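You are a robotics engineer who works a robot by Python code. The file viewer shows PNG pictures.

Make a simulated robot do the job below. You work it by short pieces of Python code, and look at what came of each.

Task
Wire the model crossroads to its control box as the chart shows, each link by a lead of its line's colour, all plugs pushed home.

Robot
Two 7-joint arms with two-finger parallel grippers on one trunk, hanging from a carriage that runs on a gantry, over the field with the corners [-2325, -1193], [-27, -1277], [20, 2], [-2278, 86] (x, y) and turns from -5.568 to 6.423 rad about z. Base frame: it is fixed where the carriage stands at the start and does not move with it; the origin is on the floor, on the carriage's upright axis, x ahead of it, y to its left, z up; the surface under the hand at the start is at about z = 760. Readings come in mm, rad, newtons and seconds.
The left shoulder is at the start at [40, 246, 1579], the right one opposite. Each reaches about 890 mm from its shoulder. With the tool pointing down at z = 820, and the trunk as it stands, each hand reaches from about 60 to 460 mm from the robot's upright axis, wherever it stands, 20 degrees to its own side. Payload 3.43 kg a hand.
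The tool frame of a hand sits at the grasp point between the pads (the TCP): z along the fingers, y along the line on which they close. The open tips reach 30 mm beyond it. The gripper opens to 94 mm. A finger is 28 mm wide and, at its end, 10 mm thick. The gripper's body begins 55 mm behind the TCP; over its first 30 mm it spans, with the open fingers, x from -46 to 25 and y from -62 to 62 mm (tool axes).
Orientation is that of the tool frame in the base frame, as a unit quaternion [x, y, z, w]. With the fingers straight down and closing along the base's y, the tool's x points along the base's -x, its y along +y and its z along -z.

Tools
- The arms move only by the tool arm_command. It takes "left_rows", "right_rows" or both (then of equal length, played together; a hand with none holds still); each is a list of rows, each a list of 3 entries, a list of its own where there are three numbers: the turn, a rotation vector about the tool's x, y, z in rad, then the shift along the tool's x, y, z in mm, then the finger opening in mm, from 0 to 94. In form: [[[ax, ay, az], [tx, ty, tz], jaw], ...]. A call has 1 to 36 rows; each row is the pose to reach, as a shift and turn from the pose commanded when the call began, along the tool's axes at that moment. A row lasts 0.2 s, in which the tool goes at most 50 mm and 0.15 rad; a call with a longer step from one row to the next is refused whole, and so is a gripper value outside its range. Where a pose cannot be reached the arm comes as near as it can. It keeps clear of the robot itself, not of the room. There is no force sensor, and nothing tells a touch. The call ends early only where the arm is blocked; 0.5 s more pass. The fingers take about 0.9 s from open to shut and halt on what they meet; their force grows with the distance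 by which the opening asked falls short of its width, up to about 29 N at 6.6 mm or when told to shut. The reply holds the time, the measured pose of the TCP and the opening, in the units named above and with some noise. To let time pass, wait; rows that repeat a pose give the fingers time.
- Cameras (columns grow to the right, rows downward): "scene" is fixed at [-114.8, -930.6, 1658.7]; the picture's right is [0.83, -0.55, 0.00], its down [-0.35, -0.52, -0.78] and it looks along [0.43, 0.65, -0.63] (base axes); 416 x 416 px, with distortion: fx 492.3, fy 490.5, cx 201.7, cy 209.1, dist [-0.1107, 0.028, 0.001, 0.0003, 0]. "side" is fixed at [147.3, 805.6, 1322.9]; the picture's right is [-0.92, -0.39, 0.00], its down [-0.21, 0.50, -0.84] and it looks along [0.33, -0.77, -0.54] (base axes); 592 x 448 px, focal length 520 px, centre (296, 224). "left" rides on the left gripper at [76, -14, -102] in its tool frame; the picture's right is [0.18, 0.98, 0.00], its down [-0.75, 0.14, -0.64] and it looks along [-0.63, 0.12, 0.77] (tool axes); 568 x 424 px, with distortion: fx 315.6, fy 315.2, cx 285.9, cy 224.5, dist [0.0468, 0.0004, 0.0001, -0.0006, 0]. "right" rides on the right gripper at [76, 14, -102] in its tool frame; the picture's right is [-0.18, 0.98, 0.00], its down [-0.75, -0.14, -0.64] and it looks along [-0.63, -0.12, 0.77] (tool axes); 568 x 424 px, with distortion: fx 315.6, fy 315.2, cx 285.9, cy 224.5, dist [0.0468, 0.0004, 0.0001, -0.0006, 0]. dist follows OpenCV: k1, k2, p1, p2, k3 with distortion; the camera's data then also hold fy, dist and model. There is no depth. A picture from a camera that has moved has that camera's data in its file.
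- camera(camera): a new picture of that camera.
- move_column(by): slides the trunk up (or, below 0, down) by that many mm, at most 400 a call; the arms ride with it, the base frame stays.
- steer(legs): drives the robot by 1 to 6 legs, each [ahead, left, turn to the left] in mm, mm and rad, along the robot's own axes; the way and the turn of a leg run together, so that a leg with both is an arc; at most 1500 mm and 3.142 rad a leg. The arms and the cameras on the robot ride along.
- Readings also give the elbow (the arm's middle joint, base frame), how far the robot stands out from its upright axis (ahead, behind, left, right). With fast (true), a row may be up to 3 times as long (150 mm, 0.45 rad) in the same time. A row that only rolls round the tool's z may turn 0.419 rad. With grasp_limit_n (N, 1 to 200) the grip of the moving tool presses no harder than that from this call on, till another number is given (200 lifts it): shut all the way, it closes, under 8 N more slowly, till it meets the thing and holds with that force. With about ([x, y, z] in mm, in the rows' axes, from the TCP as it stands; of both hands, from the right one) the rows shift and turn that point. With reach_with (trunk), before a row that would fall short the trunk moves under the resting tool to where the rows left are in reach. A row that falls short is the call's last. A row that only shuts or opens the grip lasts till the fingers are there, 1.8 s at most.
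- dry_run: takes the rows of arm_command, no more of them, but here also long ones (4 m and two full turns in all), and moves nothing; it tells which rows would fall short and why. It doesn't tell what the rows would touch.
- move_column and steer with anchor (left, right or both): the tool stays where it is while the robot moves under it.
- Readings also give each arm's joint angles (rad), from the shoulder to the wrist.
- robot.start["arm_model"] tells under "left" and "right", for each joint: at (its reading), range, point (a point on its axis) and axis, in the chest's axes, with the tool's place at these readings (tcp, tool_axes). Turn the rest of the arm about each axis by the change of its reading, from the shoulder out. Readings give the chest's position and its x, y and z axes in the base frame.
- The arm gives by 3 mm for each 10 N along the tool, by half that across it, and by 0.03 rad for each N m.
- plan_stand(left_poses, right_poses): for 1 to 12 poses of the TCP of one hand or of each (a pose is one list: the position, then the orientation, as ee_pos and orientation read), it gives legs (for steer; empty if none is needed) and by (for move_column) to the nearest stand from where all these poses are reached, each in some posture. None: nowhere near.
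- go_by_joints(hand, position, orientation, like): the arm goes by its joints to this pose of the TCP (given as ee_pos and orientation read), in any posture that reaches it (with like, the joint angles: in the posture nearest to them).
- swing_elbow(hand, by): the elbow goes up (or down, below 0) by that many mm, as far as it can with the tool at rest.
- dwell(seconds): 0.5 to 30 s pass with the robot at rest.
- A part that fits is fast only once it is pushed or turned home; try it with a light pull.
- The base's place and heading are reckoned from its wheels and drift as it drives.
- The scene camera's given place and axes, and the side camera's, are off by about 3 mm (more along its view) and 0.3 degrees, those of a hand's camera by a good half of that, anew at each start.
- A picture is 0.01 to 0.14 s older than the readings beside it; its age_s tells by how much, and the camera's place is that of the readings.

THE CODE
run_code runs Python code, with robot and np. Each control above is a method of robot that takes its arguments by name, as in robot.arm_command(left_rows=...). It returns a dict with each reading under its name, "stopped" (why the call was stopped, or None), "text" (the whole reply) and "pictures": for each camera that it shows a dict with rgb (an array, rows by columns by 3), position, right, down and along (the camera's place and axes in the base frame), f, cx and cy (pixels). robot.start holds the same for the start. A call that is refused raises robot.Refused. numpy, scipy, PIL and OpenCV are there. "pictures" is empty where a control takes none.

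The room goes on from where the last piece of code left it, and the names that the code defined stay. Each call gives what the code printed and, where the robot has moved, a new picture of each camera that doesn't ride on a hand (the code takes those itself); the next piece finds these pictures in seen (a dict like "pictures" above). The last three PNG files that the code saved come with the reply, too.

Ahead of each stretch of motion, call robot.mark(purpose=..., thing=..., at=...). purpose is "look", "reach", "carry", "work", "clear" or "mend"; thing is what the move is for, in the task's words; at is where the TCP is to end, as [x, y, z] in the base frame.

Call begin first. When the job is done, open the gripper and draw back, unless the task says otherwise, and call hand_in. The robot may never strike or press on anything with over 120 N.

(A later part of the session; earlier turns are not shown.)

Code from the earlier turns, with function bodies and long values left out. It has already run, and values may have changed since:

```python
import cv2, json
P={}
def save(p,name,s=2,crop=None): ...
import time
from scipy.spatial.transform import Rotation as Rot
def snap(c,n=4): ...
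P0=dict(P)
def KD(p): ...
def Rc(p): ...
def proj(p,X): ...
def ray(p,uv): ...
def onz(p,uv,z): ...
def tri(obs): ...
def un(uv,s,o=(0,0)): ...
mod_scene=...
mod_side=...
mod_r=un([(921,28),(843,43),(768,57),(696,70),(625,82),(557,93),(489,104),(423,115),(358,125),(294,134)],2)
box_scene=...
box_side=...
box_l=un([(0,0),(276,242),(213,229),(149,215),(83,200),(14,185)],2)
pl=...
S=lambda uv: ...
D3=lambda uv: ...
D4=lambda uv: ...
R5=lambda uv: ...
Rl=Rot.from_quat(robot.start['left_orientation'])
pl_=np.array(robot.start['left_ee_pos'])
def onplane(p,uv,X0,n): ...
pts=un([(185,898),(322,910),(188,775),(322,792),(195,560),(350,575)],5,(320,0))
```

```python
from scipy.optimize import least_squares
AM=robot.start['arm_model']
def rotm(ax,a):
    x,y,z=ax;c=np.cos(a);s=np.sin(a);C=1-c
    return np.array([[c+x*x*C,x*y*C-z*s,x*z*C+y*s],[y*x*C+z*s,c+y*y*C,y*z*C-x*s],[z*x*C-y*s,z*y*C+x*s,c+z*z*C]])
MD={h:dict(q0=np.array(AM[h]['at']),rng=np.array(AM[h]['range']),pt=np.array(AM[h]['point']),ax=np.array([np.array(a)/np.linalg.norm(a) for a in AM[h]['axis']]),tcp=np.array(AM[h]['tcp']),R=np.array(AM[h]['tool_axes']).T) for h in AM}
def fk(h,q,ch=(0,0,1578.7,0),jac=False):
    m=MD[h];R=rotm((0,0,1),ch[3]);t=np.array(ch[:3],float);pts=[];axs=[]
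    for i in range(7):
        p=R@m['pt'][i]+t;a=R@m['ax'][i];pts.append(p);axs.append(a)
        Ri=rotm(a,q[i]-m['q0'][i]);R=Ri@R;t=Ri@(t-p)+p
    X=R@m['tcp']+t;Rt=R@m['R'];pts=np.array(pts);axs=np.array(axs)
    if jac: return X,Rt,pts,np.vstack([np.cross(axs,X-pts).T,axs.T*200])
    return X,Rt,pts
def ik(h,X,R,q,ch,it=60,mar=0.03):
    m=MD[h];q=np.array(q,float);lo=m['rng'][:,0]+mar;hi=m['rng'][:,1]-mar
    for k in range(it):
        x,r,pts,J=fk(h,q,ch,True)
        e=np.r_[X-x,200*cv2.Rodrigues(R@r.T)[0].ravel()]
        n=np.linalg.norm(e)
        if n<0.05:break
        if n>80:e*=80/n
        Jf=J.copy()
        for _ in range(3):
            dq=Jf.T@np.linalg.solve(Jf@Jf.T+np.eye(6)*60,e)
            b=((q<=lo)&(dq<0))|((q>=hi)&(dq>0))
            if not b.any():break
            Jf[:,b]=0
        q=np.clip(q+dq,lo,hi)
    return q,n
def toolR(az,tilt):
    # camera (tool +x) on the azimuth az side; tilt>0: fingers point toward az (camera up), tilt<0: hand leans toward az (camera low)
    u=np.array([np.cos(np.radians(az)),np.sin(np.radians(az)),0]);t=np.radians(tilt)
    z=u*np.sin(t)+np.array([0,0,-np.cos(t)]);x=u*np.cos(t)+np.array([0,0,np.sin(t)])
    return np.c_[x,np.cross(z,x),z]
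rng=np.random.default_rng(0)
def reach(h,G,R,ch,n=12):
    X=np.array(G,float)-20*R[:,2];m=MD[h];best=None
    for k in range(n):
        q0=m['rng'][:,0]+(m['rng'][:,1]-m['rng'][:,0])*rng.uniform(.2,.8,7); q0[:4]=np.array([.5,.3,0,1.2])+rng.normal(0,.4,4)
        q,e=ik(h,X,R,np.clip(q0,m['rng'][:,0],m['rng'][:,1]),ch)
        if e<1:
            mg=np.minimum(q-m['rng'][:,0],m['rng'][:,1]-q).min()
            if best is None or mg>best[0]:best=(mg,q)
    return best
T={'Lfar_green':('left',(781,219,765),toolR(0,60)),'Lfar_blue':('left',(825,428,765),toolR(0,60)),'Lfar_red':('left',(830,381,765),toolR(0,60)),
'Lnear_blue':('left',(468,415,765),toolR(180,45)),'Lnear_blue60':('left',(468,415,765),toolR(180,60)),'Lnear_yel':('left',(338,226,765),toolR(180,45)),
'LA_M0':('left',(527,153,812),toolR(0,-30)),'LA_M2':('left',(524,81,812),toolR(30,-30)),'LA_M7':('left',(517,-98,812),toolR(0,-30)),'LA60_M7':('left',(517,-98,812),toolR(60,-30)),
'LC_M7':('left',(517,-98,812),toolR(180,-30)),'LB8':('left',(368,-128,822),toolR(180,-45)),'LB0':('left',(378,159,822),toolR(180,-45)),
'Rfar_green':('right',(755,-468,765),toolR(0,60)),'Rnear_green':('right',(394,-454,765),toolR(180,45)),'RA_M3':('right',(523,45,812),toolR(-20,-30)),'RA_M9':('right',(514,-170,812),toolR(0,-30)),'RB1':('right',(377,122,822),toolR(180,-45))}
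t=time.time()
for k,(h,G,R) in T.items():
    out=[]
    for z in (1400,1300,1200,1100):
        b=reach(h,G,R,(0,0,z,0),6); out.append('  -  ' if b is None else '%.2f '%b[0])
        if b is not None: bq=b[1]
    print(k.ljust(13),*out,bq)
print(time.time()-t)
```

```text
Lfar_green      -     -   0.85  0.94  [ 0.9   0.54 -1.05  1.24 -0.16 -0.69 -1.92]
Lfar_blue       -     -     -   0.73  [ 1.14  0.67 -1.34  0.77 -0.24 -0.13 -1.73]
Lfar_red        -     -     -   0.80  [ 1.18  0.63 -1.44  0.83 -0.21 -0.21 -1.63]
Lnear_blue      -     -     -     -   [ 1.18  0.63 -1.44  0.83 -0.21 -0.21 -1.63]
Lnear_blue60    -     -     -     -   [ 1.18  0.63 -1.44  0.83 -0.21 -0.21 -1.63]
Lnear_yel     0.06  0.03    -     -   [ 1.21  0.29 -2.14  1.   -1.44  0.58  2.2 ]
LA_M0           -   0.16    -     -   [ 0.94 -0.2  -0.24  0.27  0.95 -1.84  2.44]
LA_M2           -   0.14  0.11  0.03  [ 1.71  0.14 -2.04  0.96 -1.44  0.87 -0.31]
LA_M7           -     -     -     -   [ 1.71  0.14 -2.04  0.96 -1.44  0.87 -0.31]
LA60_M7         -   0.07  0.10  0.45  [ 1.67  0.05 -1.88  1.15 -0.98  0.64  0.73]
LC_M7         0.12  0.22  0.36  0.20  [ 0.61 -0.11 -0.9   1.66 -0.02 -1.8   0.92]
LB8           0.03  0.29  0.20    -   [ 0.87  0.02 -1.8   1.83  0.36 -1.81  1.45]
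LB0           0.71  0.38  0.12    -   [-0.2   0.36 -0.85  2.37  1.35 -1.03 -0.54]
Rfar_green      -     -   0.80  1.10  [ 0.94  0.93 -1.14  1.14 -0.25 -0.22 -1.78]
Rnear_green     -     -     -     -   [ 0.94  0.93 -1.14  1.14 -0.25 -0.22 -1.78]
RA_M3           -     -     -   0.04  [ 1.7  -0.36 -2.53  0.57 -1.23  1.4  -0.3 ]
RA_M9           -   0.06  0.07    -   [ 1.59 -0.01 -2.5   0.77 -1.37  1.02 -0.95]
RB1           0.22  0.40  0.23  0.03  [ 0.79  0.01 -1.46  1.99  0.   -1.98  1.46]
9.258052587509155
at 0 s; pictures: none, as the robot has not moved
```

```python
T={'Lfar_green':((781,219,765),toolR(0,60)),'Lfar_blue':((825,428,765),toolR(0,60)),'Lfar_yel':((693,265,765),toolR(10,60)),
'Lnear_blue30':((468,415,765),toolR(180,30)),'Lnear_blue45':((468,415,765),toolR(180,45)),'Lnear_yel':((338,226,765),toolR(180,45)),'Lp2_90':((450,280,765),toolR(90,40)),'Lp2_135':((420,280,765),toolR(135,45)),
'A_M0':((527,153,812),toolR(0,-30)),'A_M2':((524,81,812),toolR(20,-30)),'A_M4':((521,10,812),toolR(-10,-30)),'A_M7':((517,-98,812),toolR(-10,-30)),'A_M9':((514,-170,812),toolR(0,-30)),
'B9':((368,-164,822),toolR(180,-45)),'B4':((374,13,822),toolR(180,-45)),'B0':((378,159,822),toolR(180,-45)),
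'Rfar_green':((755,-468,765),toolR(0,60)),'Rfar_blue':((781,-284,765),toolR(-10,60)),'Rnear_green':((394,-454,765),toolR(180,40)),'Rp2_90':((450,-280,765),toolR(-90,40)),'Rp2_135':((420,-280,765),toolR(-135,45))}
t=time.time()
HD=(-20,-40,-60,-80);ZS=(1450,1350,1250,1150)
print(' '*13,*[('hd %d'%h).ljust(25) for h in HD])
for k,(G,R) in T.items():
    out=[]
    for hd in HD:
        for z in ZS:
            b=reach('left',G,R,(0,0,z,np.radians(hd)),6); out.append('  -  ' if b is None else '%.2f '%b[0])
        out.append('|')
    print(k.ljust(13),*out)
print(time.time()-t)
```

```text
hd -20                    hd -40                    hd -60                    hd -80                   
Lfar_green      -   0.67  1.17  1.01  |   -   1.00  1.06  0.78  | 0.34  0.85  0.84  0.35  |   -   0.52  0.30  0.41  |
Lfar_blue       -     -   0.67  1.04  |   -     -   0.76  0.88  |   -     -   0.67  0.23  |   -     -   0.21  0.20  |
Lfar_yel      0.15  0.96  0.59  0.71  | 0.68  0.83  0.83  0.45  | 0.78  0.46  0.34  0.29  | 0.58  0.26  0.25  0.19  |
Lnear_blue30  0.14  0.12  0.03  0.14  | 0.48  0.15    -   0.06  | 0.26  0.26  0.38  0.50  |   -   0.24  0.09    -   |
Lnear_blue45    -   0.10    -   0.03  |   -   0.26  0.03  0.17  |   -   0.37  0.04    -   |   -   0.14  0.11  0.05  |
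Lnear_yel     0.16  0.15  0.05    -   | 0.09  0.03    -     -   | 0.18  0.03  0.25    -   | 0.24  0.03    -     -   |
Lp2_90        0.57  0.22    -     -   | 0.55  0.28  0.09  0.03  | 0.55  0.30  0.11  0.14  | 0.36  0.22  0.10  0.04  |
Lp2_135       0.41  0.03  0.08  0.04  | 0.33  0.06  0.03  0.14  | 0.36  0.30  0.08  0.23  | 0.44  0.17    -     -   |
A_M0          0.26  0.09  0.05  0.15  | 0.23  0.07  0.06  0.03  | 0.40  0.43  0.12  0.48  | 0.30  0.03    -   0.03  |
A_M2          0.25  0.40  0.09  0.33  | 0.16  0.41  0.16  0.33  | 0.59  0.78  0.08  0.50  | 0.33  0.29  0.32    -   |
A_M4            -   0.03  0.03  0.03  | 0.29  0.30  0.26  0.05  | 0.49  0.37  0.20  0.52  | 0.91  0.15  0.28  0.26  |
A_M7            -     -   0.04  0.04  | 0.26  0.07  0.15  0.03  | 0.57  0.38  0.24  0.35  | 0.69  0.57  0.23  0.44  |
A_M9            -     -   0.07  0.03  |   -   0.20  0.03  0.33  | 0.19  0.04  0.10  0.15  | 0.50  0.66  0.69  0.15  |
B9            0.12  0.36    -     -   | 0.16  0.05    -     -   | 0.21  0.11    -     -   | 0.10  0.09    -     -   |
B4            0.46  0.39  0.22  0.03  | 0.42  0.37  0.17    -   | 0.34  0.30  0.07    -   | 0.29  0.09    -     -   |
B0            0.66  0.43  0.12    -   | 0.32  0.17  0.04    -   | 0.19  0.11    -     -   | 0.09    -     -     -   |
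Rfar_green      -     -     -     -   |   -     -     -     -   |   -     -     -     -   |   -     -   0.57  0.67  |
Rfar_blue       -     -     -     -   |   -     -   0.37  0.81  |   -   0.45  1.02  0.87  |   -   0.92  1.00  0.87  |
Rnear_green     -     -     -     -   |   -     -     -     -   |   -     -   0.26    -   |   -   0.35  0.28    -   |
Rp2_90          -   0.04  0.66  0.73  | 0.74  0.48  0.87  0.64  | 0.40  0.88  0.63  0.39  | 1.01  0.45  0.44  0.20  |
Rp2_135         -     -   0.38  0.05  |   -   0.49  0.04  0.59  | 0.63  0.54  0.35  0.65  | 0.61  0.30  0.57  0.42  |
36.2698028087616
at 0 s; pictures: none, as the robot has not moved
```

```python
for i in range(5):
    r=robot.camera(camera='left');p=r['pictures']['left'];print(p['position'],np.round(p['right']*1000,2),np.round(p['along']*1000,2),r['taken'])
print(P0['left']['position'],P0['right']['position'])
r=robot.dry_run(left_rows=[[[0,0,0],[-100,0,0],40],[[0,0.5,0],[-300,0,100],40]]);print(r)
print(robot.start['text'])
```

```text
[ 183.1  277.  1208.2] [-184.8  982.8    1.7] [ 632.   120.2 -765.7] 
[ 183.1  277.  1208.2] [-184.8  982.8    1.7] [ 632.   120.2 -765.7] 
[ 183.1  277.  1208.2] [-184.8  982.8    1.7] [ 632.   120.2 -765.7] 
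[ 183.1  277.  1208.2] [-184.8  982.8    1.7] [ 632.   120.2 -765.7] 
[ 183.1  277.  1208.2] [-184.8  982.8    1.7] [ 632.   120.2 -765.7] 
[ 183.1  277.  1208.2] [ 451.6   -5.1 1173.4]
{'stopped': None, 'text': "left hand would fall short: row 1, 2 (row 1: the arm would meet the robot's body; short by 86.0 mm and 0.0 rad; the last pose is in reach with the trunk moved by -100.0 mm; with reach_with the robot looks for a place from which the rows are in reach)", 'left hand would fall short': "row 1, 2 (row 1: the arm would meet the robot's body; short by 86.0 mm and 0.0 rad; the last pose is in reach with the trunk moved by -100.0 mm; with reach_with the robot looks for a place from which the rows are in reach)", 'pictures': {}}
clock: 0.0
left_ee_pos: [260.7, 293.3, 1107.6]
left_orientation: [0.0, 1.0, 0.0, 0.001]
left_grip_width: 94.2
left_joint angles: [-0.501, -0.051, 0.134, 2.243, 0.122, -1.74, -0.264]
left_elbow: [-94.9, 233.1, 1266.7]
right_ee_pos: [528.2, -18.3, 1072.2]
right_orientation: [0.0, 1.0, 0.0, 0.0]
right_grip_width: 93.9
right_joint angles: [0.421, -0.183, -0.386, 1.127, -0.073, -1.583, 0.499]
right_elbow: [201.8, -173.4, 1287.0]
trunk travel left (down, up): [-732.0, 49.0]
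robot x, y, heading: [-1.2, 2.5, -0.001]
stands out: [581.0, 162.0, 355.0, 313.0]
chest position: [-0.7, 0.4, 1578.7]
chest axes: [[1.0, 0.0, 0.0], [0.0, 1.0, 0.0], [0.0, 0.0, 1.0]]
at 0 s; pictures: scene, side
```

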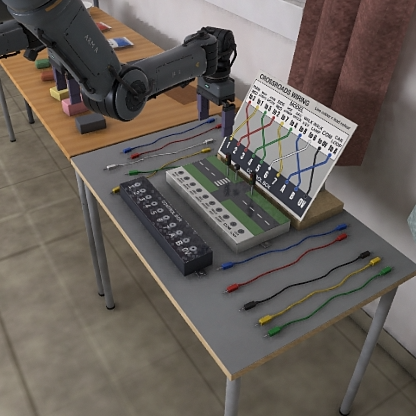

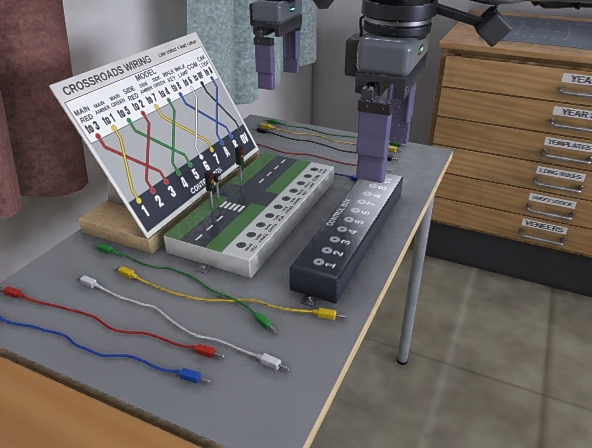

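```python
for rows in ([[[0,0,0],[-20,0,0],40]],[[[0,0,0],[-40,0,0],40],[[0,0,0],[-80,0,0],40]],[[[0,0,0],[-100,100,0],40]],[[[0,0,0],[0,0,100],40]],[[[0,0,0],[0,100,0],40]],[[[0,0,0],[-100,0,100],40]]):
    print(rows,robot.dry_run(left_rows=rows)['text'])
def pose7(G,R,d=20): return list(np.array(G,float)-d*R[:,2])+list(Rot.from_matrix(R).as_quat())
for ks in (['Lfar_green'],['A_M2'],['B4'],['Lfar_green','A_M2','B4'],['Lfar_green','Lfar_blue','A_M0','A_M2','A_M7','B4','B0','Lp2_135'],['Rfar_green','A_M4','A_M9','B4','Rp2_135']):
    r=robot.plan_stand(left_poses=[pose7(*T[k]) for k in ks]);print(ks,r['text'])
```

```text
[[[0, 0, 0], [-20, 0, 0], 40]] left hand would fall short: row 1 (row 1: the arm would meet the robot's body; short by 6.0 mm and 0.0 rad; another posture of the arm reaches the last pose; with reach_with the robot looks for a place from which the rows are in reach)
[[[0, 0, 0], [-40, 0, 0], 40], [[0, 0, 0], [-80, 0, 0], 40]] left hand would fall short: row 1, 2 (row 1: the arm would meet the robot's body; short by 26.0 mm and 0.0 rad; another posture of the arm reaches the last pose; with reach_with the robot looks for a place from which the rows are in reach)
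[[[0, 0, 0], [-100, 100, 0], 40]] left hand would fall short: row 1 (row 1: the arm would meet the robot's body; short by 130.0 mm and 0.0 rad; another posture of the arm reaches the last pose; with reach_with the robot looks for a place from which the rows are in reach)
[[[0, 0, 0], [0, 0, 100], 40]] every row is in reach
[[[0, 0, 0], [0, 100, 0], 40]] every row is in reach
[[[0, 0, 0], [-100, 0, 100], 40]] every row is in reach
['Lfar_green'] legs: [[20.0, -0.7, 0.0]]
by: -600.0
['A_M2'] legs: [[0.0, 0.0, -0.262]]
by: -400.0
['B4'] legs: []
by: -200.0
['Lfar_green', 'A_M2', 'B4'] legs: [[20.0, -0.7, 0.0], [0.0, 0.0, -0.262]]
by: -400.0
['Lfar_green', 'Lfar_blue', 'A_M0', 'A_M2', 'A_M7', 'B4', 'B0', 'Lp2_135'] legs: [[20.0, -0.7, 0.0], [0.0, 0.0, -0.524]]
by: -300.0
['Rfar_green', 'A_M4', 'A_M9', 'B4', 'Rp2_135'] legs: [[4.6, -422.7, 0.0], [0.0, 0.0, -0.524]]
by: -400.0
at 0 s; pictures: scene, side
```

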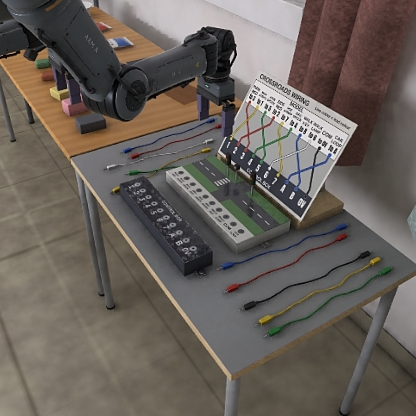

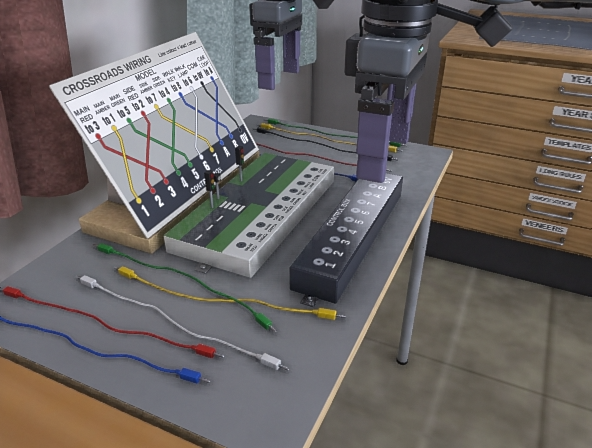

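```python
from scipy.interpolate import PchipInterpolator, CubicSpline
from scipy.optimize import minimize
def segd(p,a,b):
    t=np.clip((p-a)@(b-a)/((b-a)@(b-a)),0,1);return np.linalg.norm(p-a-t*(b-a))
def margins(h,q,ch):
    m=MD[h];X,R,pts=fk(h,q,ch)
    cam=X+R@np.array([85,-14 if h=='left' else 14,-112])
    jm=np.minimum(q-m['rng'][:,0],m['rng'][:,1]-q)
    dc=(segd(cam,pts[3],pts[4])-62)/80
    # elbow and wrist against the trunk (rough cylinder)
    de=(np.hypot(*(pts[3][:2]-np.array(ch[:2])))-190)/150
    dw=(np.hypot(*(pts[5][:2]-np.array(ch[:2])))-150)/150
    dz=(pts[3][2]-880)/150
    return np.r_[jm,dc,de,dw,dz]
def cost(h,q,ch): return np.exp(-5*margins(h,q,ch)).sum()
def ik_opt(h,X,R,q,ch,n=4,step=0.08):
    q,e=ik(h,X,R,q,ch,mar=0.0)
    for k in range(n):
        J=fk(h,q,ch,True)[3];N=np.linalg.svd(J)[2][-1];c0=cost(h,q,ch);best=None
        for s in (step,-step):
            q2,e2=ik(h,X,R,q+s*N,ch,it=6,mar=0.0)
            c=cost(h,q2,ch)
            if e2<max(e,0.5) and c<c0: best=(q2,e2);break
        if best is None:break
        q,e=best
    return q,e
def lin(W,dmax=40,amax=8):
    W=np.array(W,float);out=[W[0]]
    for a,b in zip(W[:-1],W[1:]):
        n=int(np.ceil(max(np.linalg.norm(b[:3]-a[:3])/dmax,np.linalg.norm(b[3:5]-a[3:5])/amax,1)))
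        out+=[a+(b-a)*k/n for k in range(1,n+1)]
    return np.array(out)
def track(h,W,q,ch,verbose=False):
    res=[];W=np.array(W,float)
    for i in range(len(W)):
        seg=lin([W[max(i-1,0)],W[i]]);worst=9;emax=0
        for w in seg[1:]:
            R=toolR(w[3],w[4]);q,e=ik_opt(h,w[:3]-20*R[:,2],R,q,ch,n=30 if i==0 else 2)
            mg=margins(h,q,ch);emax=max(emax,e)
            if mg.min()<worst:worst=mg.min();wi=mg.argmin()
        res.append((worst if emax<1 else -emax,wi,q.copy()))
        if verbose:print(W[i],'%.2f'%res[-1][0],wi,q)
    return res
cyc=lambda s:[(781,219,765,0,60),(740,210,880,0,50),(540,90,900,-10,-30),(524,81,812,-10,-30),(524,81,950,-10,-30),(430,270,900,s*180-20,30),(423,278,765,s*180-20,40),(400,200,900,s*180-20,20),(374,13,870,s*180,-50),(374,13,822,s*180,-50),(374,100,1000,s*180,-30),(700,380,900,0,50),(825,428,765,0,60)]
t=time.time()
for hd in (-30,-45,-60):
  for z in (1330,1280,1230):
    for s in (1,-1):
        ch=(18,0,z,np.radians(hd))
        r=track('left',cyc(s),[0.9,0.9,-1.05,1.24,-0.16,-0.69,-1.92],ch)
        print(hd,z,s,' '.join(('%.2f/%d'%(a,b)).rjust(9) for a,b,_ in r))
print(time.time()-t)
```

```text
-30 1330 1    1.06/4    0.83/3    0.07/4    0.19/4    0.22/4    0.10/4    0.17/4    0.20/4  -10.18/4    0.06/5  -62.36/8 -181.37/8    0.41/3
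-30 1330 -1    1.06/4    0.83/3    0.07/4    0.19/4    0.22/4 -132.78/2 -159.05/2 -140.55/2  -66.99/2  -49.35/2  -62.15/2  -51.33/3    0.38/3
-30 1280 1    1.10/4    0.71/3    0.05/4    0.20/4    0.20/4    0.00/4    0.06/4    0.09/4  -27.76/3    0.03/5  -96.08/8 -310.59/8    0.66/6
-30 1280 -1    1.10/4    0.71/3    0.05/4    0.20/4    0.20/4 -117.71/1 -138.40/1 -118.11/0 -121.03/1 -140.21/0 -111.06/0  -73.43/0    0.67/0
-30 1230 1    1.03/3    0.62/3    0.04/4    0.20/4    0.14/4  -24.75/4    0.00/2    0.00/4  -63.96/3   -6.56/5 -132.12/2 -312.89/8    0.12/6
-30 1230 -1    1.03/3    0.62/3    0.04/4    0.20/4    0.14/4 -119.66/6 -123.82/1 -114.75/1 -115.50/1 -120.50/0 -104.26/0  -84.57/3    0.73/3
-45 1330 1    0.92/4    0.71/3    0.03/4    0.15/4    0.12/4    0.14/4    0.05/4    0.19/4   -4.03/3    0.01/5  -95.66/3 -103.14/3    0.39/0
-45 1330 -1    0.92/4    0.71/3    0.03/4    0.15/4    0.12/4 -105.58/6 -162.86/0 -132.06/0  -58.42/0  -24.20/5 -104.91/5 -105.35/3    0.44/3
-45 1280 1    0.95/4    0.58/3    0.00/4    0.17/4    0.02/4    0.01/4    0.04/4    0.12/3  -45.31/3  -10.54/5 -136.32/5 -239.43/8    0.27/6
-45 1280 -1    0.95/4    0.58/3    0.00/4    0.17/4    0.02/4 -109.13/4 -135.70/0 -107.95/0  -58.82/1  -64.68/1 -125.38/1 -115.90/3    0.73/1
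-45 1230 1    0.91/3    0.48/3    0.20/4    0.11/0    0.22/0    0.00/3    0.13/0    0.03/3  -90.11/3  -22.03/3 -173.72/3 -231.29/8    0.09/6
-45 1230 -1    0.91/3    0.48/3    0.20/4    0.11/0    0.22/0 -111.28/1 -113.45/0 -101.34/0  -81.91/1  -39.60/1 -143.76/1 -130.61/3    0.59/1
-60 1330 1    0.80/4    0.68/3    0.45/4    0.22/4    0.31/4    0.10/3    0.52/3    0.18/3  -70.02/3   -9.17/5 -109.28/5 -116.99/3    0.44/0
-60 1330 -1    0.80/4    0.68/3    0.45/4    0.22/4    0.31/4 -116.23/0 -159.69/0 -136.22/0  -69.91/0  -22.03/5 -107.17/5 -110.02/3    0.45/0
-60 1280 1    0.78/4    0.55/3    0.42/3    0.42/0    0.46/3    0.01/3    0.41/3    0.07/3 -165.38/3 -166.56/2 -154.93/5 -158.32/3    0.46/0
-60 1280 -1    0.78/4    0.55/3    0.42/3    0.42/0    0.46/3 -116.23/0 -140.39/0 -120.87/0  -77.81/0  -37.10/5 -153.56/5 -153.09/3    0.44/0
-60 1230 1    0.77/4    0.45/3    0.35/3    0.53/3    0.41/3  -11.84/3    0.32/3   -1.01/3 -161.25/3  -46.97/3 -201.14/3 -201.54/3    0.43/0
-60 1230 -1    0.77/4    0.45/3    0.35/3    0.53/3    0.41/3 -120.55/3 -127.43/0 -113.69/0 -141.90/0 -141.00/0 -186.55/0 -165.95/3    0.47/2
28.561052799224854
at 0 s; pictures: none, as the robot has not moved
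```

```python
c1=[(781,219,765,0,62),(740,210,900,0,55),(600,130,950,-10,10),(524,81,880,-10,-28),(524,81,812,-10,-28),(527,153,812,0,-28),(521,10,812,0,-28),(517,-98,812,0,-28),(514,-170,812,0,-28)]
def c2(dz): return [(524,81,850+dz,-10,-28),(470,200,950,70,0),(440,270,850,155,40),(423,278,765,155,40),(420,230,900,160,10),(374,13,890,180,-50),(374,13,822,180,-50),(378,159,822,180,-50),(368,-164,822,180,-50),(374,100,950,180,-30),(520,250,1000,90,10),(780,380,870+dz,0,62)]
t=time.time()
for hd in (-40,-50,-60,-70):
  for z,dz in ((1280,150),(1280,200),(1230,200)):
        ch=(18,0,z,np.radians(hd))
        r=track('left',c1,[0.9,0.9,-1.05,1.24,-0.16,-0.69,-1.92],ch)
        print(hd,z,dz,'A',' '.join(('%.2f/%d'%(a,b)).rjust(8) for a,b,_ in r))
        r=track('left',c2(dz),r[4][2],(18,0,z+dz,np.radians(hd)))
        print('           ','B',' '.join(('%.2f/%d'%(a,b)).rjust(8) for a,b,_ in r))
print(time.time()-t)
```

```text
-40 1280 150 A   0.94/4   0.57/3   0.11/4   0.01/4   0.22/4   0.28/4   0.30/4   0.39/4   0.42/4
            B   0.24/4   0.27/4   0.25/4   0.38/4   0.47/3   0.07/4   0.23/4   0.35/9  -0.01/8   0.03/4   0.06/4   0.06/4
-40 1280 200 A   0.94/4   0.57/3   0.11/4   0.01/4   0.22/4   0.28/4   0.30/4   0.39/4   0.42/4
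            B   0.24/4   0.28/4   0.38/4   0.43/4   0.54/4   0.07/4   0.21/4   0.35/9   0.01/8   0.02/4   0.09/0   0.16/4
-40 1230 200 A   0.96/3   0.47/3   0.06/4   0.15/4   0.04/0   0.10/0   0.00/0 -33.81/0 -68.76/0
            B   0.15/0   0.20/0   0.24/4   0.37/4   0.47/3   0.07/4   0.23/4   0.35/9  -0.01/8   0.03/4   0.06/4   0.03/4
-50 1280 150 A   0.82/4   0.52/3   0.27/3   0.01/4   0.12/4   0.29/4   0.31/4   0.40/4   0.43/4
            B   0.19/4   0.24/4   0.31/3   0.48/4   0.42/3   0.07/4   0.23/4   0.25/0   0.00/4   0.01/4   0.06/0   0.37/3
-50 1280 200 A   0.82/4   0.52/3   0.27/3   0.01/4   0.12/4   0.29/4   0.31/4   0.40/4   0.43/4
            B   0.19/4   0.25/4   0.44/3   0.55/4   0.57/3   0.00/4   0.30/9   0.35/9   0.08/4   0.06/4   0.09/0   0.48/3
-50 1230 200 A   0.84/4   0.42/3   0.23/3   0.28/3   0.24/0   0.41/0   0.15/0   0.00/0 -20.86/0
            B   0.43/0   0.30/3   0.31/3   0.49/4   0.42/3   0.08/4   0.23/4   0.25/0   0.00/4   0.01/4   0.06/0   0.37/3
-60 1280 150 A   0.73/4   0.52/3   0.21/3   0.27/3   0.43/4   0.69/3   0.27/4   0.09/4   0.09/4
            B   0.60/3   0.28/3   0.29/3   0.67/4   0.41/3   0.05/4   0.23/4   0.18/0   0.00/4   0.00/4   0.07/3   0.35/3
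-60 1280 200 A   0.73/4   0.52/3   0.21/3   0.27/3   0.43/4   0.69/3   0.27/4   0.09/4   0.09/4
            B   0.60/3   0.40/3   0.42/3   0.69/4   0.56/3   0.04/4   0.18/4   0.28/0   0.04/4   0.03/4   0.02/0   0.45/3
-60 1230 200 A   0.71/4   0.41/3   0.17/3   0.22/3   0.51/3   0.58/3   0.48/4   0.13/0   0.03/0
            B   0.50/3   0.28/3   0.29/3   0.67/4   0.41/3   0.05/4   0.23/4   0.18/0   0.00/4   0.00/4   0.07/3   0.34/3
-70 1280 150 A   0.67/4   0.56/4   0.15/1   0.20/1   0.56/3   0.64/3   0.63/3   0.39/4   0.22/4
            B   0.55/3   0.32/3   0.32/3   0.77/6   0.45/3   0.00/4   0.26/4   0.12/0   0.00/4  -1.33/0   0.00/4   0.36/3
-70 1280 200 A   0.67/4   0.56/4   0.15/1   0.20/1   0.56/3   0.64/3   0.63/3   0.39/4   0.22/4
            B   0.55/3   0.43/3   0.45/3   0.84/6   0.59/3   0.08/4   0.22/4   0.23/0   0.00/4   0.06/0   0.07/0   0.38/4
-70 1230 200 A   0.61/4   0.46/3   0.00/1   0.10/1   0.46/3   0.54/3   0.52/3   0.45/4   0.05/4
            B   0.46/3   0.31/3   0.32/3   0.77/6   0.45/3   0.00/4   0.26/4   0.12/0   0.00/4  -1.33/0   0.00/4   0.27/4
8.396978378295898
at 0 s; pictures: none, as the robot has not moved
```

```python
def c3(dz): return [(781,219,765+dz,0,62),(600,130,960,-10,10),(524,81,880,-10,-28),(524,81,812,-10,-28),(527,153,812,0,-28),(521,10,812,0,-28),(517,-98,812,0,-28),(514,-170,812,0,-28),(524,81,900,-10,-28),(470,200,950,70,0),(440,270,850,155,35),(423,278,765,155,35),(420,230,900,160,0),(374,13,890,180,-55),(374,13,822,180,-55),(378,159,822,180,-55),(368,-164,822,180,-55),(374,100,950,180,-30),(520,250,1000,90,10),(780,380,850+dz,0,62)]
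t=time.time()
for by,hd in ((0,-30),(0,-45),(0,-60),(-100,-30),(-100,-45)):
  for z,dz in ((1250,200),(1250,260)):
        ch=(18,by,z,np.radians(hd))
        r0=track('left',[(781,219,765,0,62)],[0.9,0.9,-1.05,1.24,-0.16,-0.69,-1.92],ch)
        r=track('left',c3(dz),r0[0][2],(18,by,z+dz,np.radians(hd)))
        print(by,hd,z+dz,' '.join(('%.2f/%d'%(a,b)).rjust(7) for a,b,_ in r))
print(time.time()-t)
r=track('left',c3(230),r0[0][2],(18,0,1480,np.radians(-50)),True)
```

```text
0 -30 1450  1.07/4  0.39/4  0.27/4  0.39/2  0.45/2  0.35/2 -10.28/2 -177.50/2 -30.02/2  0.40/4  0.31/4  0.35/4  0.47/4  0.04/4  0.17/4  0.28/9 -0.17/8  0.03/4  0.03/4  0.03/4
0 -30 1510  1.07/4  0.55/4  0.36/4 -4.86/2  0.07/2 -55.73/2 -52.04/2 -170.64/2 -143.79/2  0.44/4  0.38/4  0.23/2  0.43/4  0.06/4  0.18/4  0.28/9 -0.28/8  0.03/8  0.27/4  0.20/4
0 -45 1450  0.90/4  0.60/3  0.36/4  0.48/4  0.54/4  0.55/4  0.54/2  0.25/2  0.41/4  0.37/3  0.38/3  0.49/4  0.42/3  0.04/4  0.17/4  0.28/9 -0.05/8  0.00/4  0.03/4  0.00/0
0 -45 1510  0.90/4  0.72/3  0.48/4  0.53/4  0.61/4  0.56/2  0.13/2 -23.06/2  0.02/2  0.54/3  0.51/4  0.58/4  0.61/3  0.07/4  0.19/4  0.28/9 -0.12/8  0.05/4  0.31/3  0.43/4
0 -60 1450  0.71/4  0.50/3  0.50/4  0.57/4  0.75/4  0.70/4  0.64/4  0.62/4  0.54/4  0.33/3  0.34/3  0.77/4  0.42/3  0.04/4  0.17/4  0.23/0 -0.04/8  0.00/4  0.07/0  0.38/3
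0 -60 1510  0.71/4  0.64/3  0.62/4  0.71/4  0.79/4  0.76/4  0.68/2  0.46/2  0.63/4  0.50/3  0.51/3  0.79/4  0.61/3  0.07/4  0.20/4  0.28/9  0.05/8  0.04/4  0.07/0  0.46/4
-100 -30 1450  1.08/4  0.56/4  0.32/4  0.40/4  0.44/4  0.45/4  0.37/2  0.04/2  0.28/2  0.37/4  0.34/4  0.38/4  0.52/4  0.07/4  0.20/4  0.41/4  0.17/8  0.19/3  0.18/3  0.28/0
-100 -30 1510  1.08/4  0.69/4  0.40/4  0.15/2  0.17/2  0.15/2 -11.81/2 -41.47/2 -18.59/2  0.43/4  0.41/4  0.10/2  0.51/4  0.14/4  0.26/4  0.44/4  0.07/8  0.22/4  0.37/3  0.39/4
-100 -45 1450  0.82/4  0.61/3  0.28/4  0.37/4  0.58/4  0.58/4  0.55/4  0.54/4  0.42/4  0.45/3  0.46/3  0.57/4  0.53/3  0.05/4  0.21/4  0.25/0  0.13/4  0.03/0  0.11/0  0.53/3
-100 -45 1510  0.82/4  0.76/3  0.46/4  0.57/4  0.65/4  0.64/4  0.53/2  0.30/2  0.50/2  0.56/4  0.60/4  0.50/3  0.71/3  0.03/4  0.20/4  0.37/0  0.16/4  0.20/4  0.21/0  0.64/4
9.913488388061523
[781. 219. 995.   0.  62.] 0.83 4 [ 0.04  1.45 -1.3   1.54  0.63 -0.79 -1.16]
[600. 130. 960. -10.  10.] 0.62 3 [ 0.28  1.56 -1.14  1.88 -0.62 -0.38 -0.7 ]
[524.  81. 880. -10. -28.] 0.43 4 [ 0.85  1.08 -1.72  1.28 -1.04  0.28 -0.72]
[524.  81. 812. -10. -28.] 0.54 4 [ 0.82  0.88 -1.88  1.   -0.88  0.41 -0.73]
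[527. 153. 812.   0. -28.] 0.64 4 [ 0.66  1.03 -1.76  1.02 -0.8   0.45 -0.7 ]
[521.  10. 812.   0. -28.] 0.61 4 [ 0.85  0.8  -1.85  0.95 -0.86  0.44 -0.52]
[517. -98. 812.   0. -28.] 0.57 2 [ 0.95  0.52 -2.    0.7  -0.86  0.59 -0.39]
[ 514. -170.  812.    0.  -28.] 0.28 2 [ 0.97  0.26 -2.29  0.42 -0.68  0.87 -0.15]
[524.  81. 900. -10. -28.] 0.48 4 [ 1.01  1.12 -1.9   1.37 -0.99  0.31 -0.65]
[470. 200. 950.  70.   0.] 0.43 3 [ 0.12  1.68 -1.32  2.09 -0.39 -0.37  0.7 ]
[440. 270. 850. 155.  35.] 0.44 3 [ 0.56  1.23 -1.77  1.36 -0.9   0.22  2.08]
[423. 278. 765. 155.  35.] 0.59 4 [ 0.41  0.96 -1.75  0.98 -0.8   0.31  2.02]
[420. 230. 900. 160.   0.] 0.50 3 [ 0.01  1.56 -1.43  2.01 -0.17 -0.45  2.16]
[374.  13. 890. 180. -55.] 0.04 4 [-0.52  0.19 -0.74  1.64  1.43 -0.37  0.48]
[374.  13. 822. 180. -55.] 0.17 4 [-0.51  0.01 -0.52  1.36  1.18 -0.18  0.61]
[378. 159. 822. 180. -55.] 0.28 9 [-0.78  0.15 -0.36  1.46  1.02 -0.07  0.78]
[ 368. -164.  822.  180.  -55.] -0.01 8 [ 0.02 -0.13 -0.99  0.81  1.41 -0.61  0.79]
[374. 100. 950. 180. -30.] 0.02 4 [-0.91  0.43 -0.44  2.24  1.11 -0.86  0.46]
[ 520.  250. 1000.   90.   10.] 0.09 0 [-0.01  1.82 -1.08  2.07 -0.63 -0.28  1.14]
[ 780.  380. 1080.    0.   62.] 0.48 3 [-0.    1.73 -1.61  1.53  0.8  -0.6  -0.87]
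at 0 s; pictures: none, as the robot has not moved
```

```python
t=time.time()
for by,hd in ((-40,-50),(-80,-50),(-120,-50),(-40,-60),(-80,-60),(-120,-40),(-160,-40)):
    out=[]
    for w,z in (((825,428,765,0,62),1200),((781,219,765,0,62),1250),((755,-468,765,0,62),1150),((750,-313,765,0,62),1250)):
        r=track('left',[w],[0.4,1.2,-1.3,1.24,0.3,-0.69,-1.4],(18,by,z,np.radians(hd)));out.append(r[0])
    for w in [(527,153,812,0,-28),(514,-170,812,-10,-28),(468,415,765,170,30),(400,-330,765,235,35),(430,-260,765,270,35)]:
        r=track('left',[(524,81,900,-10,-28),(w[0],w[1],950,w[3],0),w],[0.82,0.88,-1.88,1,-0.88,0.41,-0.73],(18,by,1480 if w[2]>800 or w[1]>0 else 1400,np.radians(hd)));out.append(r[-1])
    for w in [(378,159,822,180,-50),(374,13,822,180,-50),(374,13,822,155,-50),(368,-164,822,180,-50),(368,-164,822,155,-50)]:
        r=track('left',[w],[-0.51,0.01,-0.52,1.36,1.18,-0.18,0.61],(18,by,1480,np.radians(hd)));out.append(r[-1])
    print(by,hd,' '.join(('%.2f/%d'%(a,b)).rjust(8) for a,b,_ in out))
print(time.time()-t)
```

```text
-40 -50   0.70/4   0.80/4  -7.30/3   0.81/5   0.67/4   0.36/2   0.14/3  -0.22/8 -172.26/1   0.32/0   0.35/9   0.48/0   0.06/4   0.41/9
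-80 -50   0.67/4   0.76/4   0.65/1   0.78/5   0.69/4   0.49/2 -22.77/2 -194.08/8 -152.99/8   0.30/0   0.42/4   0.44/0   0.12/4   0.37/9
-120 -50   0.42/3   0.72/4   0.71/5   0.77/5   0.71/4   0.54/4 -108.57/3 -175.54/1 -133.82/1   0.29/0   0.39/0   0.41/0   0.21/4   0.37/9
-40 -60   0.61/4   0.67/4   0.73/5   0.73/5   0.69/3   0.56/4  -9.93/3  -0.04/8  -0.36/8   0.25/0   0.34/4   0.40/0   0.06/4   0.40/4
-80 -60   0.60/3   0.63/4   0.65/5   0.72/5   0.73/3   0.56/4 -172.75/3 -153.18/8 -115.55/8   0.22/0   0.36/4   0.36/0   0.11/4   0.37/9
-120 -40   0.65/3   0.89/4   0.46/1   0.85/5   0.57/4   0.28/2 -94.88/3  -0.32/8 -173.11/1   0.38/0   0.48/4   0.54/0   0.22/4   0.37/9
-160 -40   0.47/3   0.86/4   0.66/1   0.84/5   0.57/4   0.44/2 -326.14/3 -198.97/8 -152.34/1   0.38/0   0.44/0   0.51/0   0.26/9   0.43/9
17.985424280166626
at 0 s; pictures: none, as the robot has not moved
```

```python
def ortho(p,x0,x1,y0,y1,z,s=2.0,grid=50):
    # picture: up = +x, left = +y
    xs=np.arange(x1,x0,-1/s);ys=np.arange(y1,y0,-1/s)
    Xg,Yg=np.meshgrid(xs,ys,indexing='ij')
    uv=proj(p,np.c_[Xg.ravel(),Yg.ravel(),np.full(Xg.size,z)]).astype(np.float32)
    im=cv2.remap(p['rgb'],uv[:,0].reshape(Xg.shape),uv[:,1].reshape(Xg.shape),cv2.INTER_CUBIC)
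    if grid:
        for x in np.arange(np.ceil(x0/grid)*grid,x1,grid):
            r=int((x1-x)*s);im[r,::6]=255;cv2.putText(im,'%d'%x,(2,r-2),0,.4,(255,255,0),1)
        for y in np.arange(np.ceil(y0/grid)*grid,y1,grid):
            c=int((y1-y)*s);im[::6,min(c,im.shape[1]-1)]=255;cv2.putText(im,'%d'%y,(c+2,12),0,.4,(255,255,0),1)
    return im
a=ortho(P['side'],260,900,150,500,764,1.7);b=ortho(P['scene'],260,900,-520,-170,764,1.7)
save(np.hstack([a,b]),'a.png',1)
def tool_ray(p,uv,h='left'):
    # ray in the tool frame, for the start pose
    Rt=np.diag([-1.,1,-1]);X=MD[h]['tcp']+[0,0,1578.7]
    return Rt.T@(p['position']-X),ray(p,uv)@Rt
for h,pts in (('left',[(130,505),(1000,605),(335,243),(357,250),(320,243),(268,295),(228,302),(78,463),(170,495),(785,325),(815,330),(862,400),(890,408),(1005,580)]),('right',[(145,595),(965,502),(772,256),(812,252),(853,306),(893,311),(1012,462),(358,329),(325,333),(285,397),(252,410)])):
    o,d=tool_ray(P[h],un(pts,2),h);print(h,o)
    for uv,dd in zip(pts,d):
        print(uv,'z=-55:',o+dd*(-55-o[2])/dd[2],'x=14:',o+dd*(14-o[0])/dd[0],'x=25',o+dd*(25-o[0])/dd[0])
```

```text
left [  77.2  -16.2 -101.7]
(130, 505) z=-55: [ 23.17 -51.68 -55.  ] x=14: [ 14.   -57.7  -47.07] x=25 [ 25.   -50.48 -56.58]
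(1000, 605) z=-55: [ 24.25  45.53 -55.  ] x=14: [ 14.    57.48 -45.96] x=25 [ 25.    44.66 -55.66]
(335, 243) z=-55: [ 55.31 -30.11 -55.  ] x=14: [ 14.   -56.36  33.12] x=25 [ 25.   -49.37   9.65]
(357, 250) z=-55: [ 55.07 -28.53 -55.  ] x=14: [ 14.   -51.42  31.7 ] x=25 [ 25.   -45.29   8.48]
(320, 243) z=-55: [ 55.09 -31.2  -55.  ] x=14: [ 14.   -59.08  31.79] x=25 [ 25.   -51.62   8.56]
(268, 295) z=-55: [ 49.96 -35.49 -55.  ] x=14: [ 14.   -60.97   6.65] x=25 [ 25.   -53.17 -12.21]
(228, 302) z=-55: [ 48.72 -38.63 -55.  ] x=14: [ 14.   -65.97   1.94] x=25 [ 25.   -57.31 -16.1 ]
(78, 463) z=-55: [ 28.35 -54.94 -55.  ] x=14: [ 14.   -66.32 -41.28] x=25 [ 25.   -57.6  -51.79]
(170, 495) z=-55: [ 25.35 -47.55 -55.  ] x=14: [ 14.   -54.42 -44.77] x=25 [ 25.   -47.76 -54.68]
(785, 325) z=-55: [ 55.07   5.9  -55.  ] x=14: [14.   46.9  31.67] x=25 [25.   35.92  8.46]
(815, 330) z=-55: [ 55.07   8.51 -55.  ] x=14: [14.   54.36 31.67] x=25 [25.   42.08  8.46]
(862, 400) z=-55: [ 49.16  15.67 -55.  ] x=14: [14.   55.64  3.56] x=25 [ 25.    43.14 -14.76]
(890, 408) z=-55: [ 48.78  18.55 -55.  ] x=14: [14.   61.09  2.16] x=25 [ 25.    47.64 -15.92]
(1005, 580) z=-55: [ 28.58  43.28 -55.  ] x=14: [ 14.    61.12 -40.99] x=25 [ 25.    47.66 -51.56]
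right [  76.7   13.7 -101.7]
(145, 595) z=-55: [ 25.72 -46.31 -55.  ] x=14: [ 14.   -60.1  -44.27] x=25 [ 25.   -47.16 -54.34]
(965, 502) z=-55: [ 24.13  44.53 -55.  ] x=14: [ 14.    50.47 -46.  ] x=25 [ 25.    44.02 -55.78]
(772, 256) z=-55: [ 54.44  25.01 -55.  ] x=14: [14.   45.57 29.85] x=25 [25.   39.98  6.77]
(812, 252) z=-55: [ 54.18  27.96 -55.  ] x=14: [14.   53.4  28.33] x=25 [25.   46.44  5.52]
(853, 306) z=-55: [ 48.96  31.43 -55.  ] x=14: [14.   53.77  3.85] x=25 [ 25.    46.74 -14.67]
(893, 311) z=-55: [ 47.89  34.59 -55.  ] x=14: [14.   59.16 -0.07] x=25 [ 25.    51.18 -17.9 ]
(1012, 462) z=-55: [ 29.03  47.73 -55.  ] x=14: [ 14.    58.46 -40.27] x=25 [ 25.    50.61 -51.05]
(358, 329) z=-55: [ 54.33  -8.51 -55.  ] x=14: [ 14.   -48.55  29.2 ] x=25 [ 25.   -37.63   6.24]
(325, 333) z=-55: [ 54.46 -11.32 -55.  ] x=14: [ 14.   -56.84  29.94] x=25 [ 25.   -44.47   6.85]
(285, 397) z=-55: [ 49.03 -17.59 -55.  ] x=14: [ 14.   -57.19   4.11] x=25 [ 25.   -44.76 -14.45]
(252, 410) z=-55: [ 48.22 -21.15 -55.  ] x=14: [ 14.   -63.01   1.1 ] x=25 [ 25.   -49.55 -16.94]
at 0 s; pictures: a.png
```

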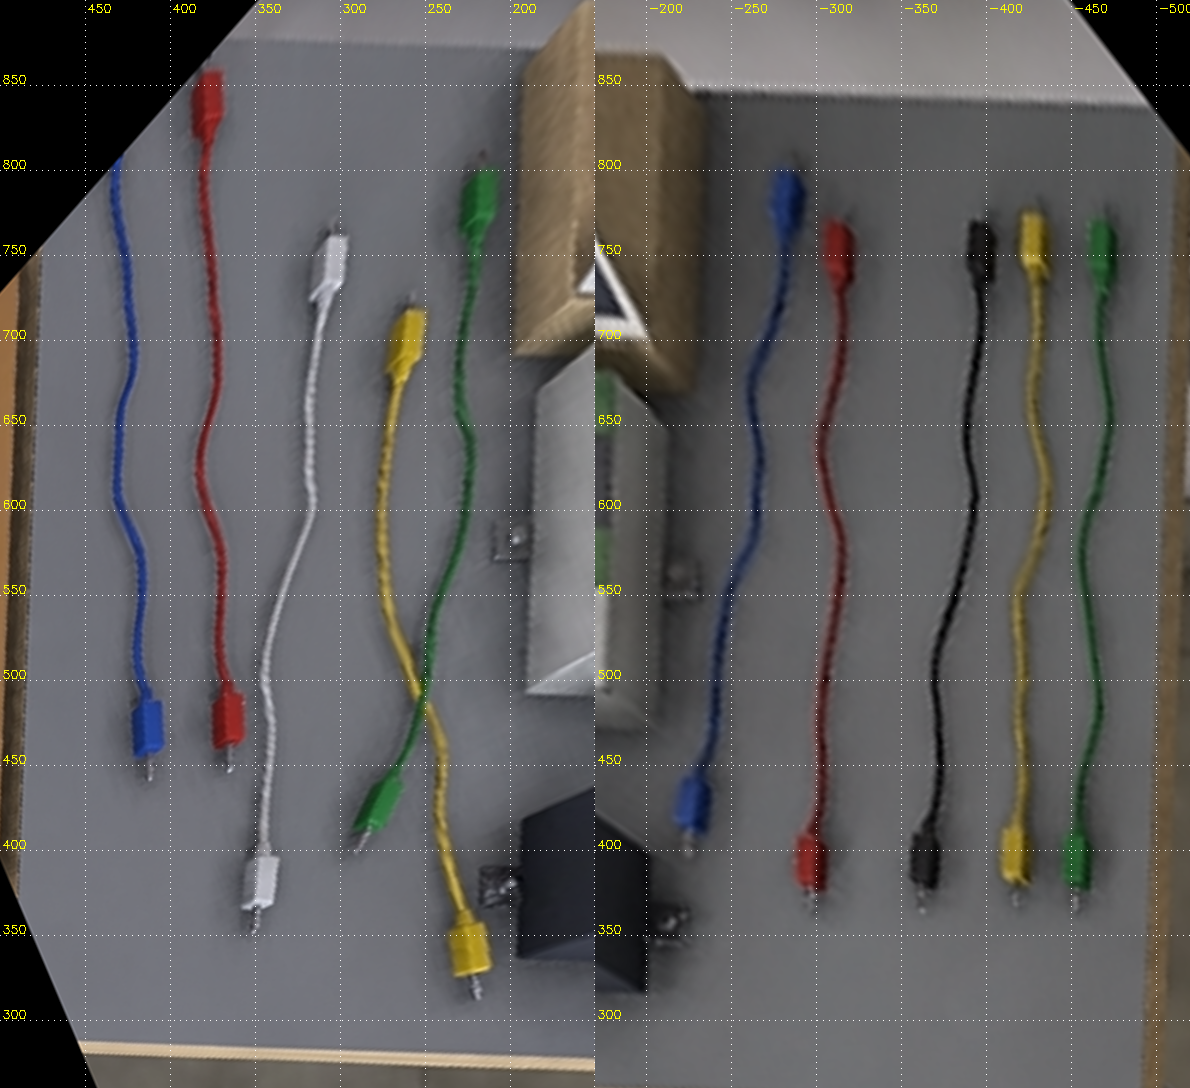

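```python
LOG=[]
def snap(c,n=4):
    ps=[robot.camera(camera=c)['pictures'][c] for i in range(n)]
    p=dict(ps[-1])
    p['rgb']=np.clip(np.mean([q['rgb'].astype(float) for q in ps],0)+.5,0,255).astype(np.uint8)
    p['cam']=c;p['stand']=STAND
    p['drift']=float(np.linalg.norm(ps[0]['position']-ps[-1]['position']))
    return p
STAND=0
for c in P0: P0[c]['cam']=c;P0[c]['stand']=0
robot.mark(purpose='reach',thing='green lead, near plug',at=[437,271,779])
r=robot.steer(legs=[[31,-31,-0.96]]);print(r['text']);LAST=r
STAND=1
V={'L1':snap('left',6),'R1':snap('right',4)}
save(V['L1'],'a.png',2)
print({k:V['L1'][k] for k in ('position','right','along','drift')})
```

```text
clock: 3.1
left_ee_pos: [400.2, -89.1, 1106.6]
left_orientation: [0.467, 0.884, 0.0, 0.0]
left_grip_width: 94.2
left_joint angles: [-0.501, -0.051, 0.134, 2.243, 0.122, -1.74, -0.264]
left_elbow: [151.8, 168.3, 1266.0]
right_ee_pos: [295.4, -485.7, 1071.0]
right_orientation: [0.467, 0.884, 0.0, 0.0]
right_grip_width: 93.9
right_joint angles: [0.421, -0.183, -0.386, 1.127, -0.073, -1.583, 0.499]
right_elbow: [-16.5, -304.7, 1291.0]
trunk travel left (down, up): [-732.0, 49.0]
robot x, y, heading: [11.8, -38.7, -0.972]
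stands out: [581.0, 162.0, 355.0, 313.0]
chest position: [11.7, -40.7, 1578.8]
chest axes: [[0.5652, -0.825, 0.0001], [0.825, 0.5652, 0.0], [0.0, 0.0001, 1.0]]
{'position': array([ 345.9,  -35.3, 1207.8]), 'right': array([0.71, 0.71, 0.  ]), 'along': array([ 0.45, -0.45, -0.77]), 'drift': 0.0}
at 3 s; pictures: scene, side, a.png
```

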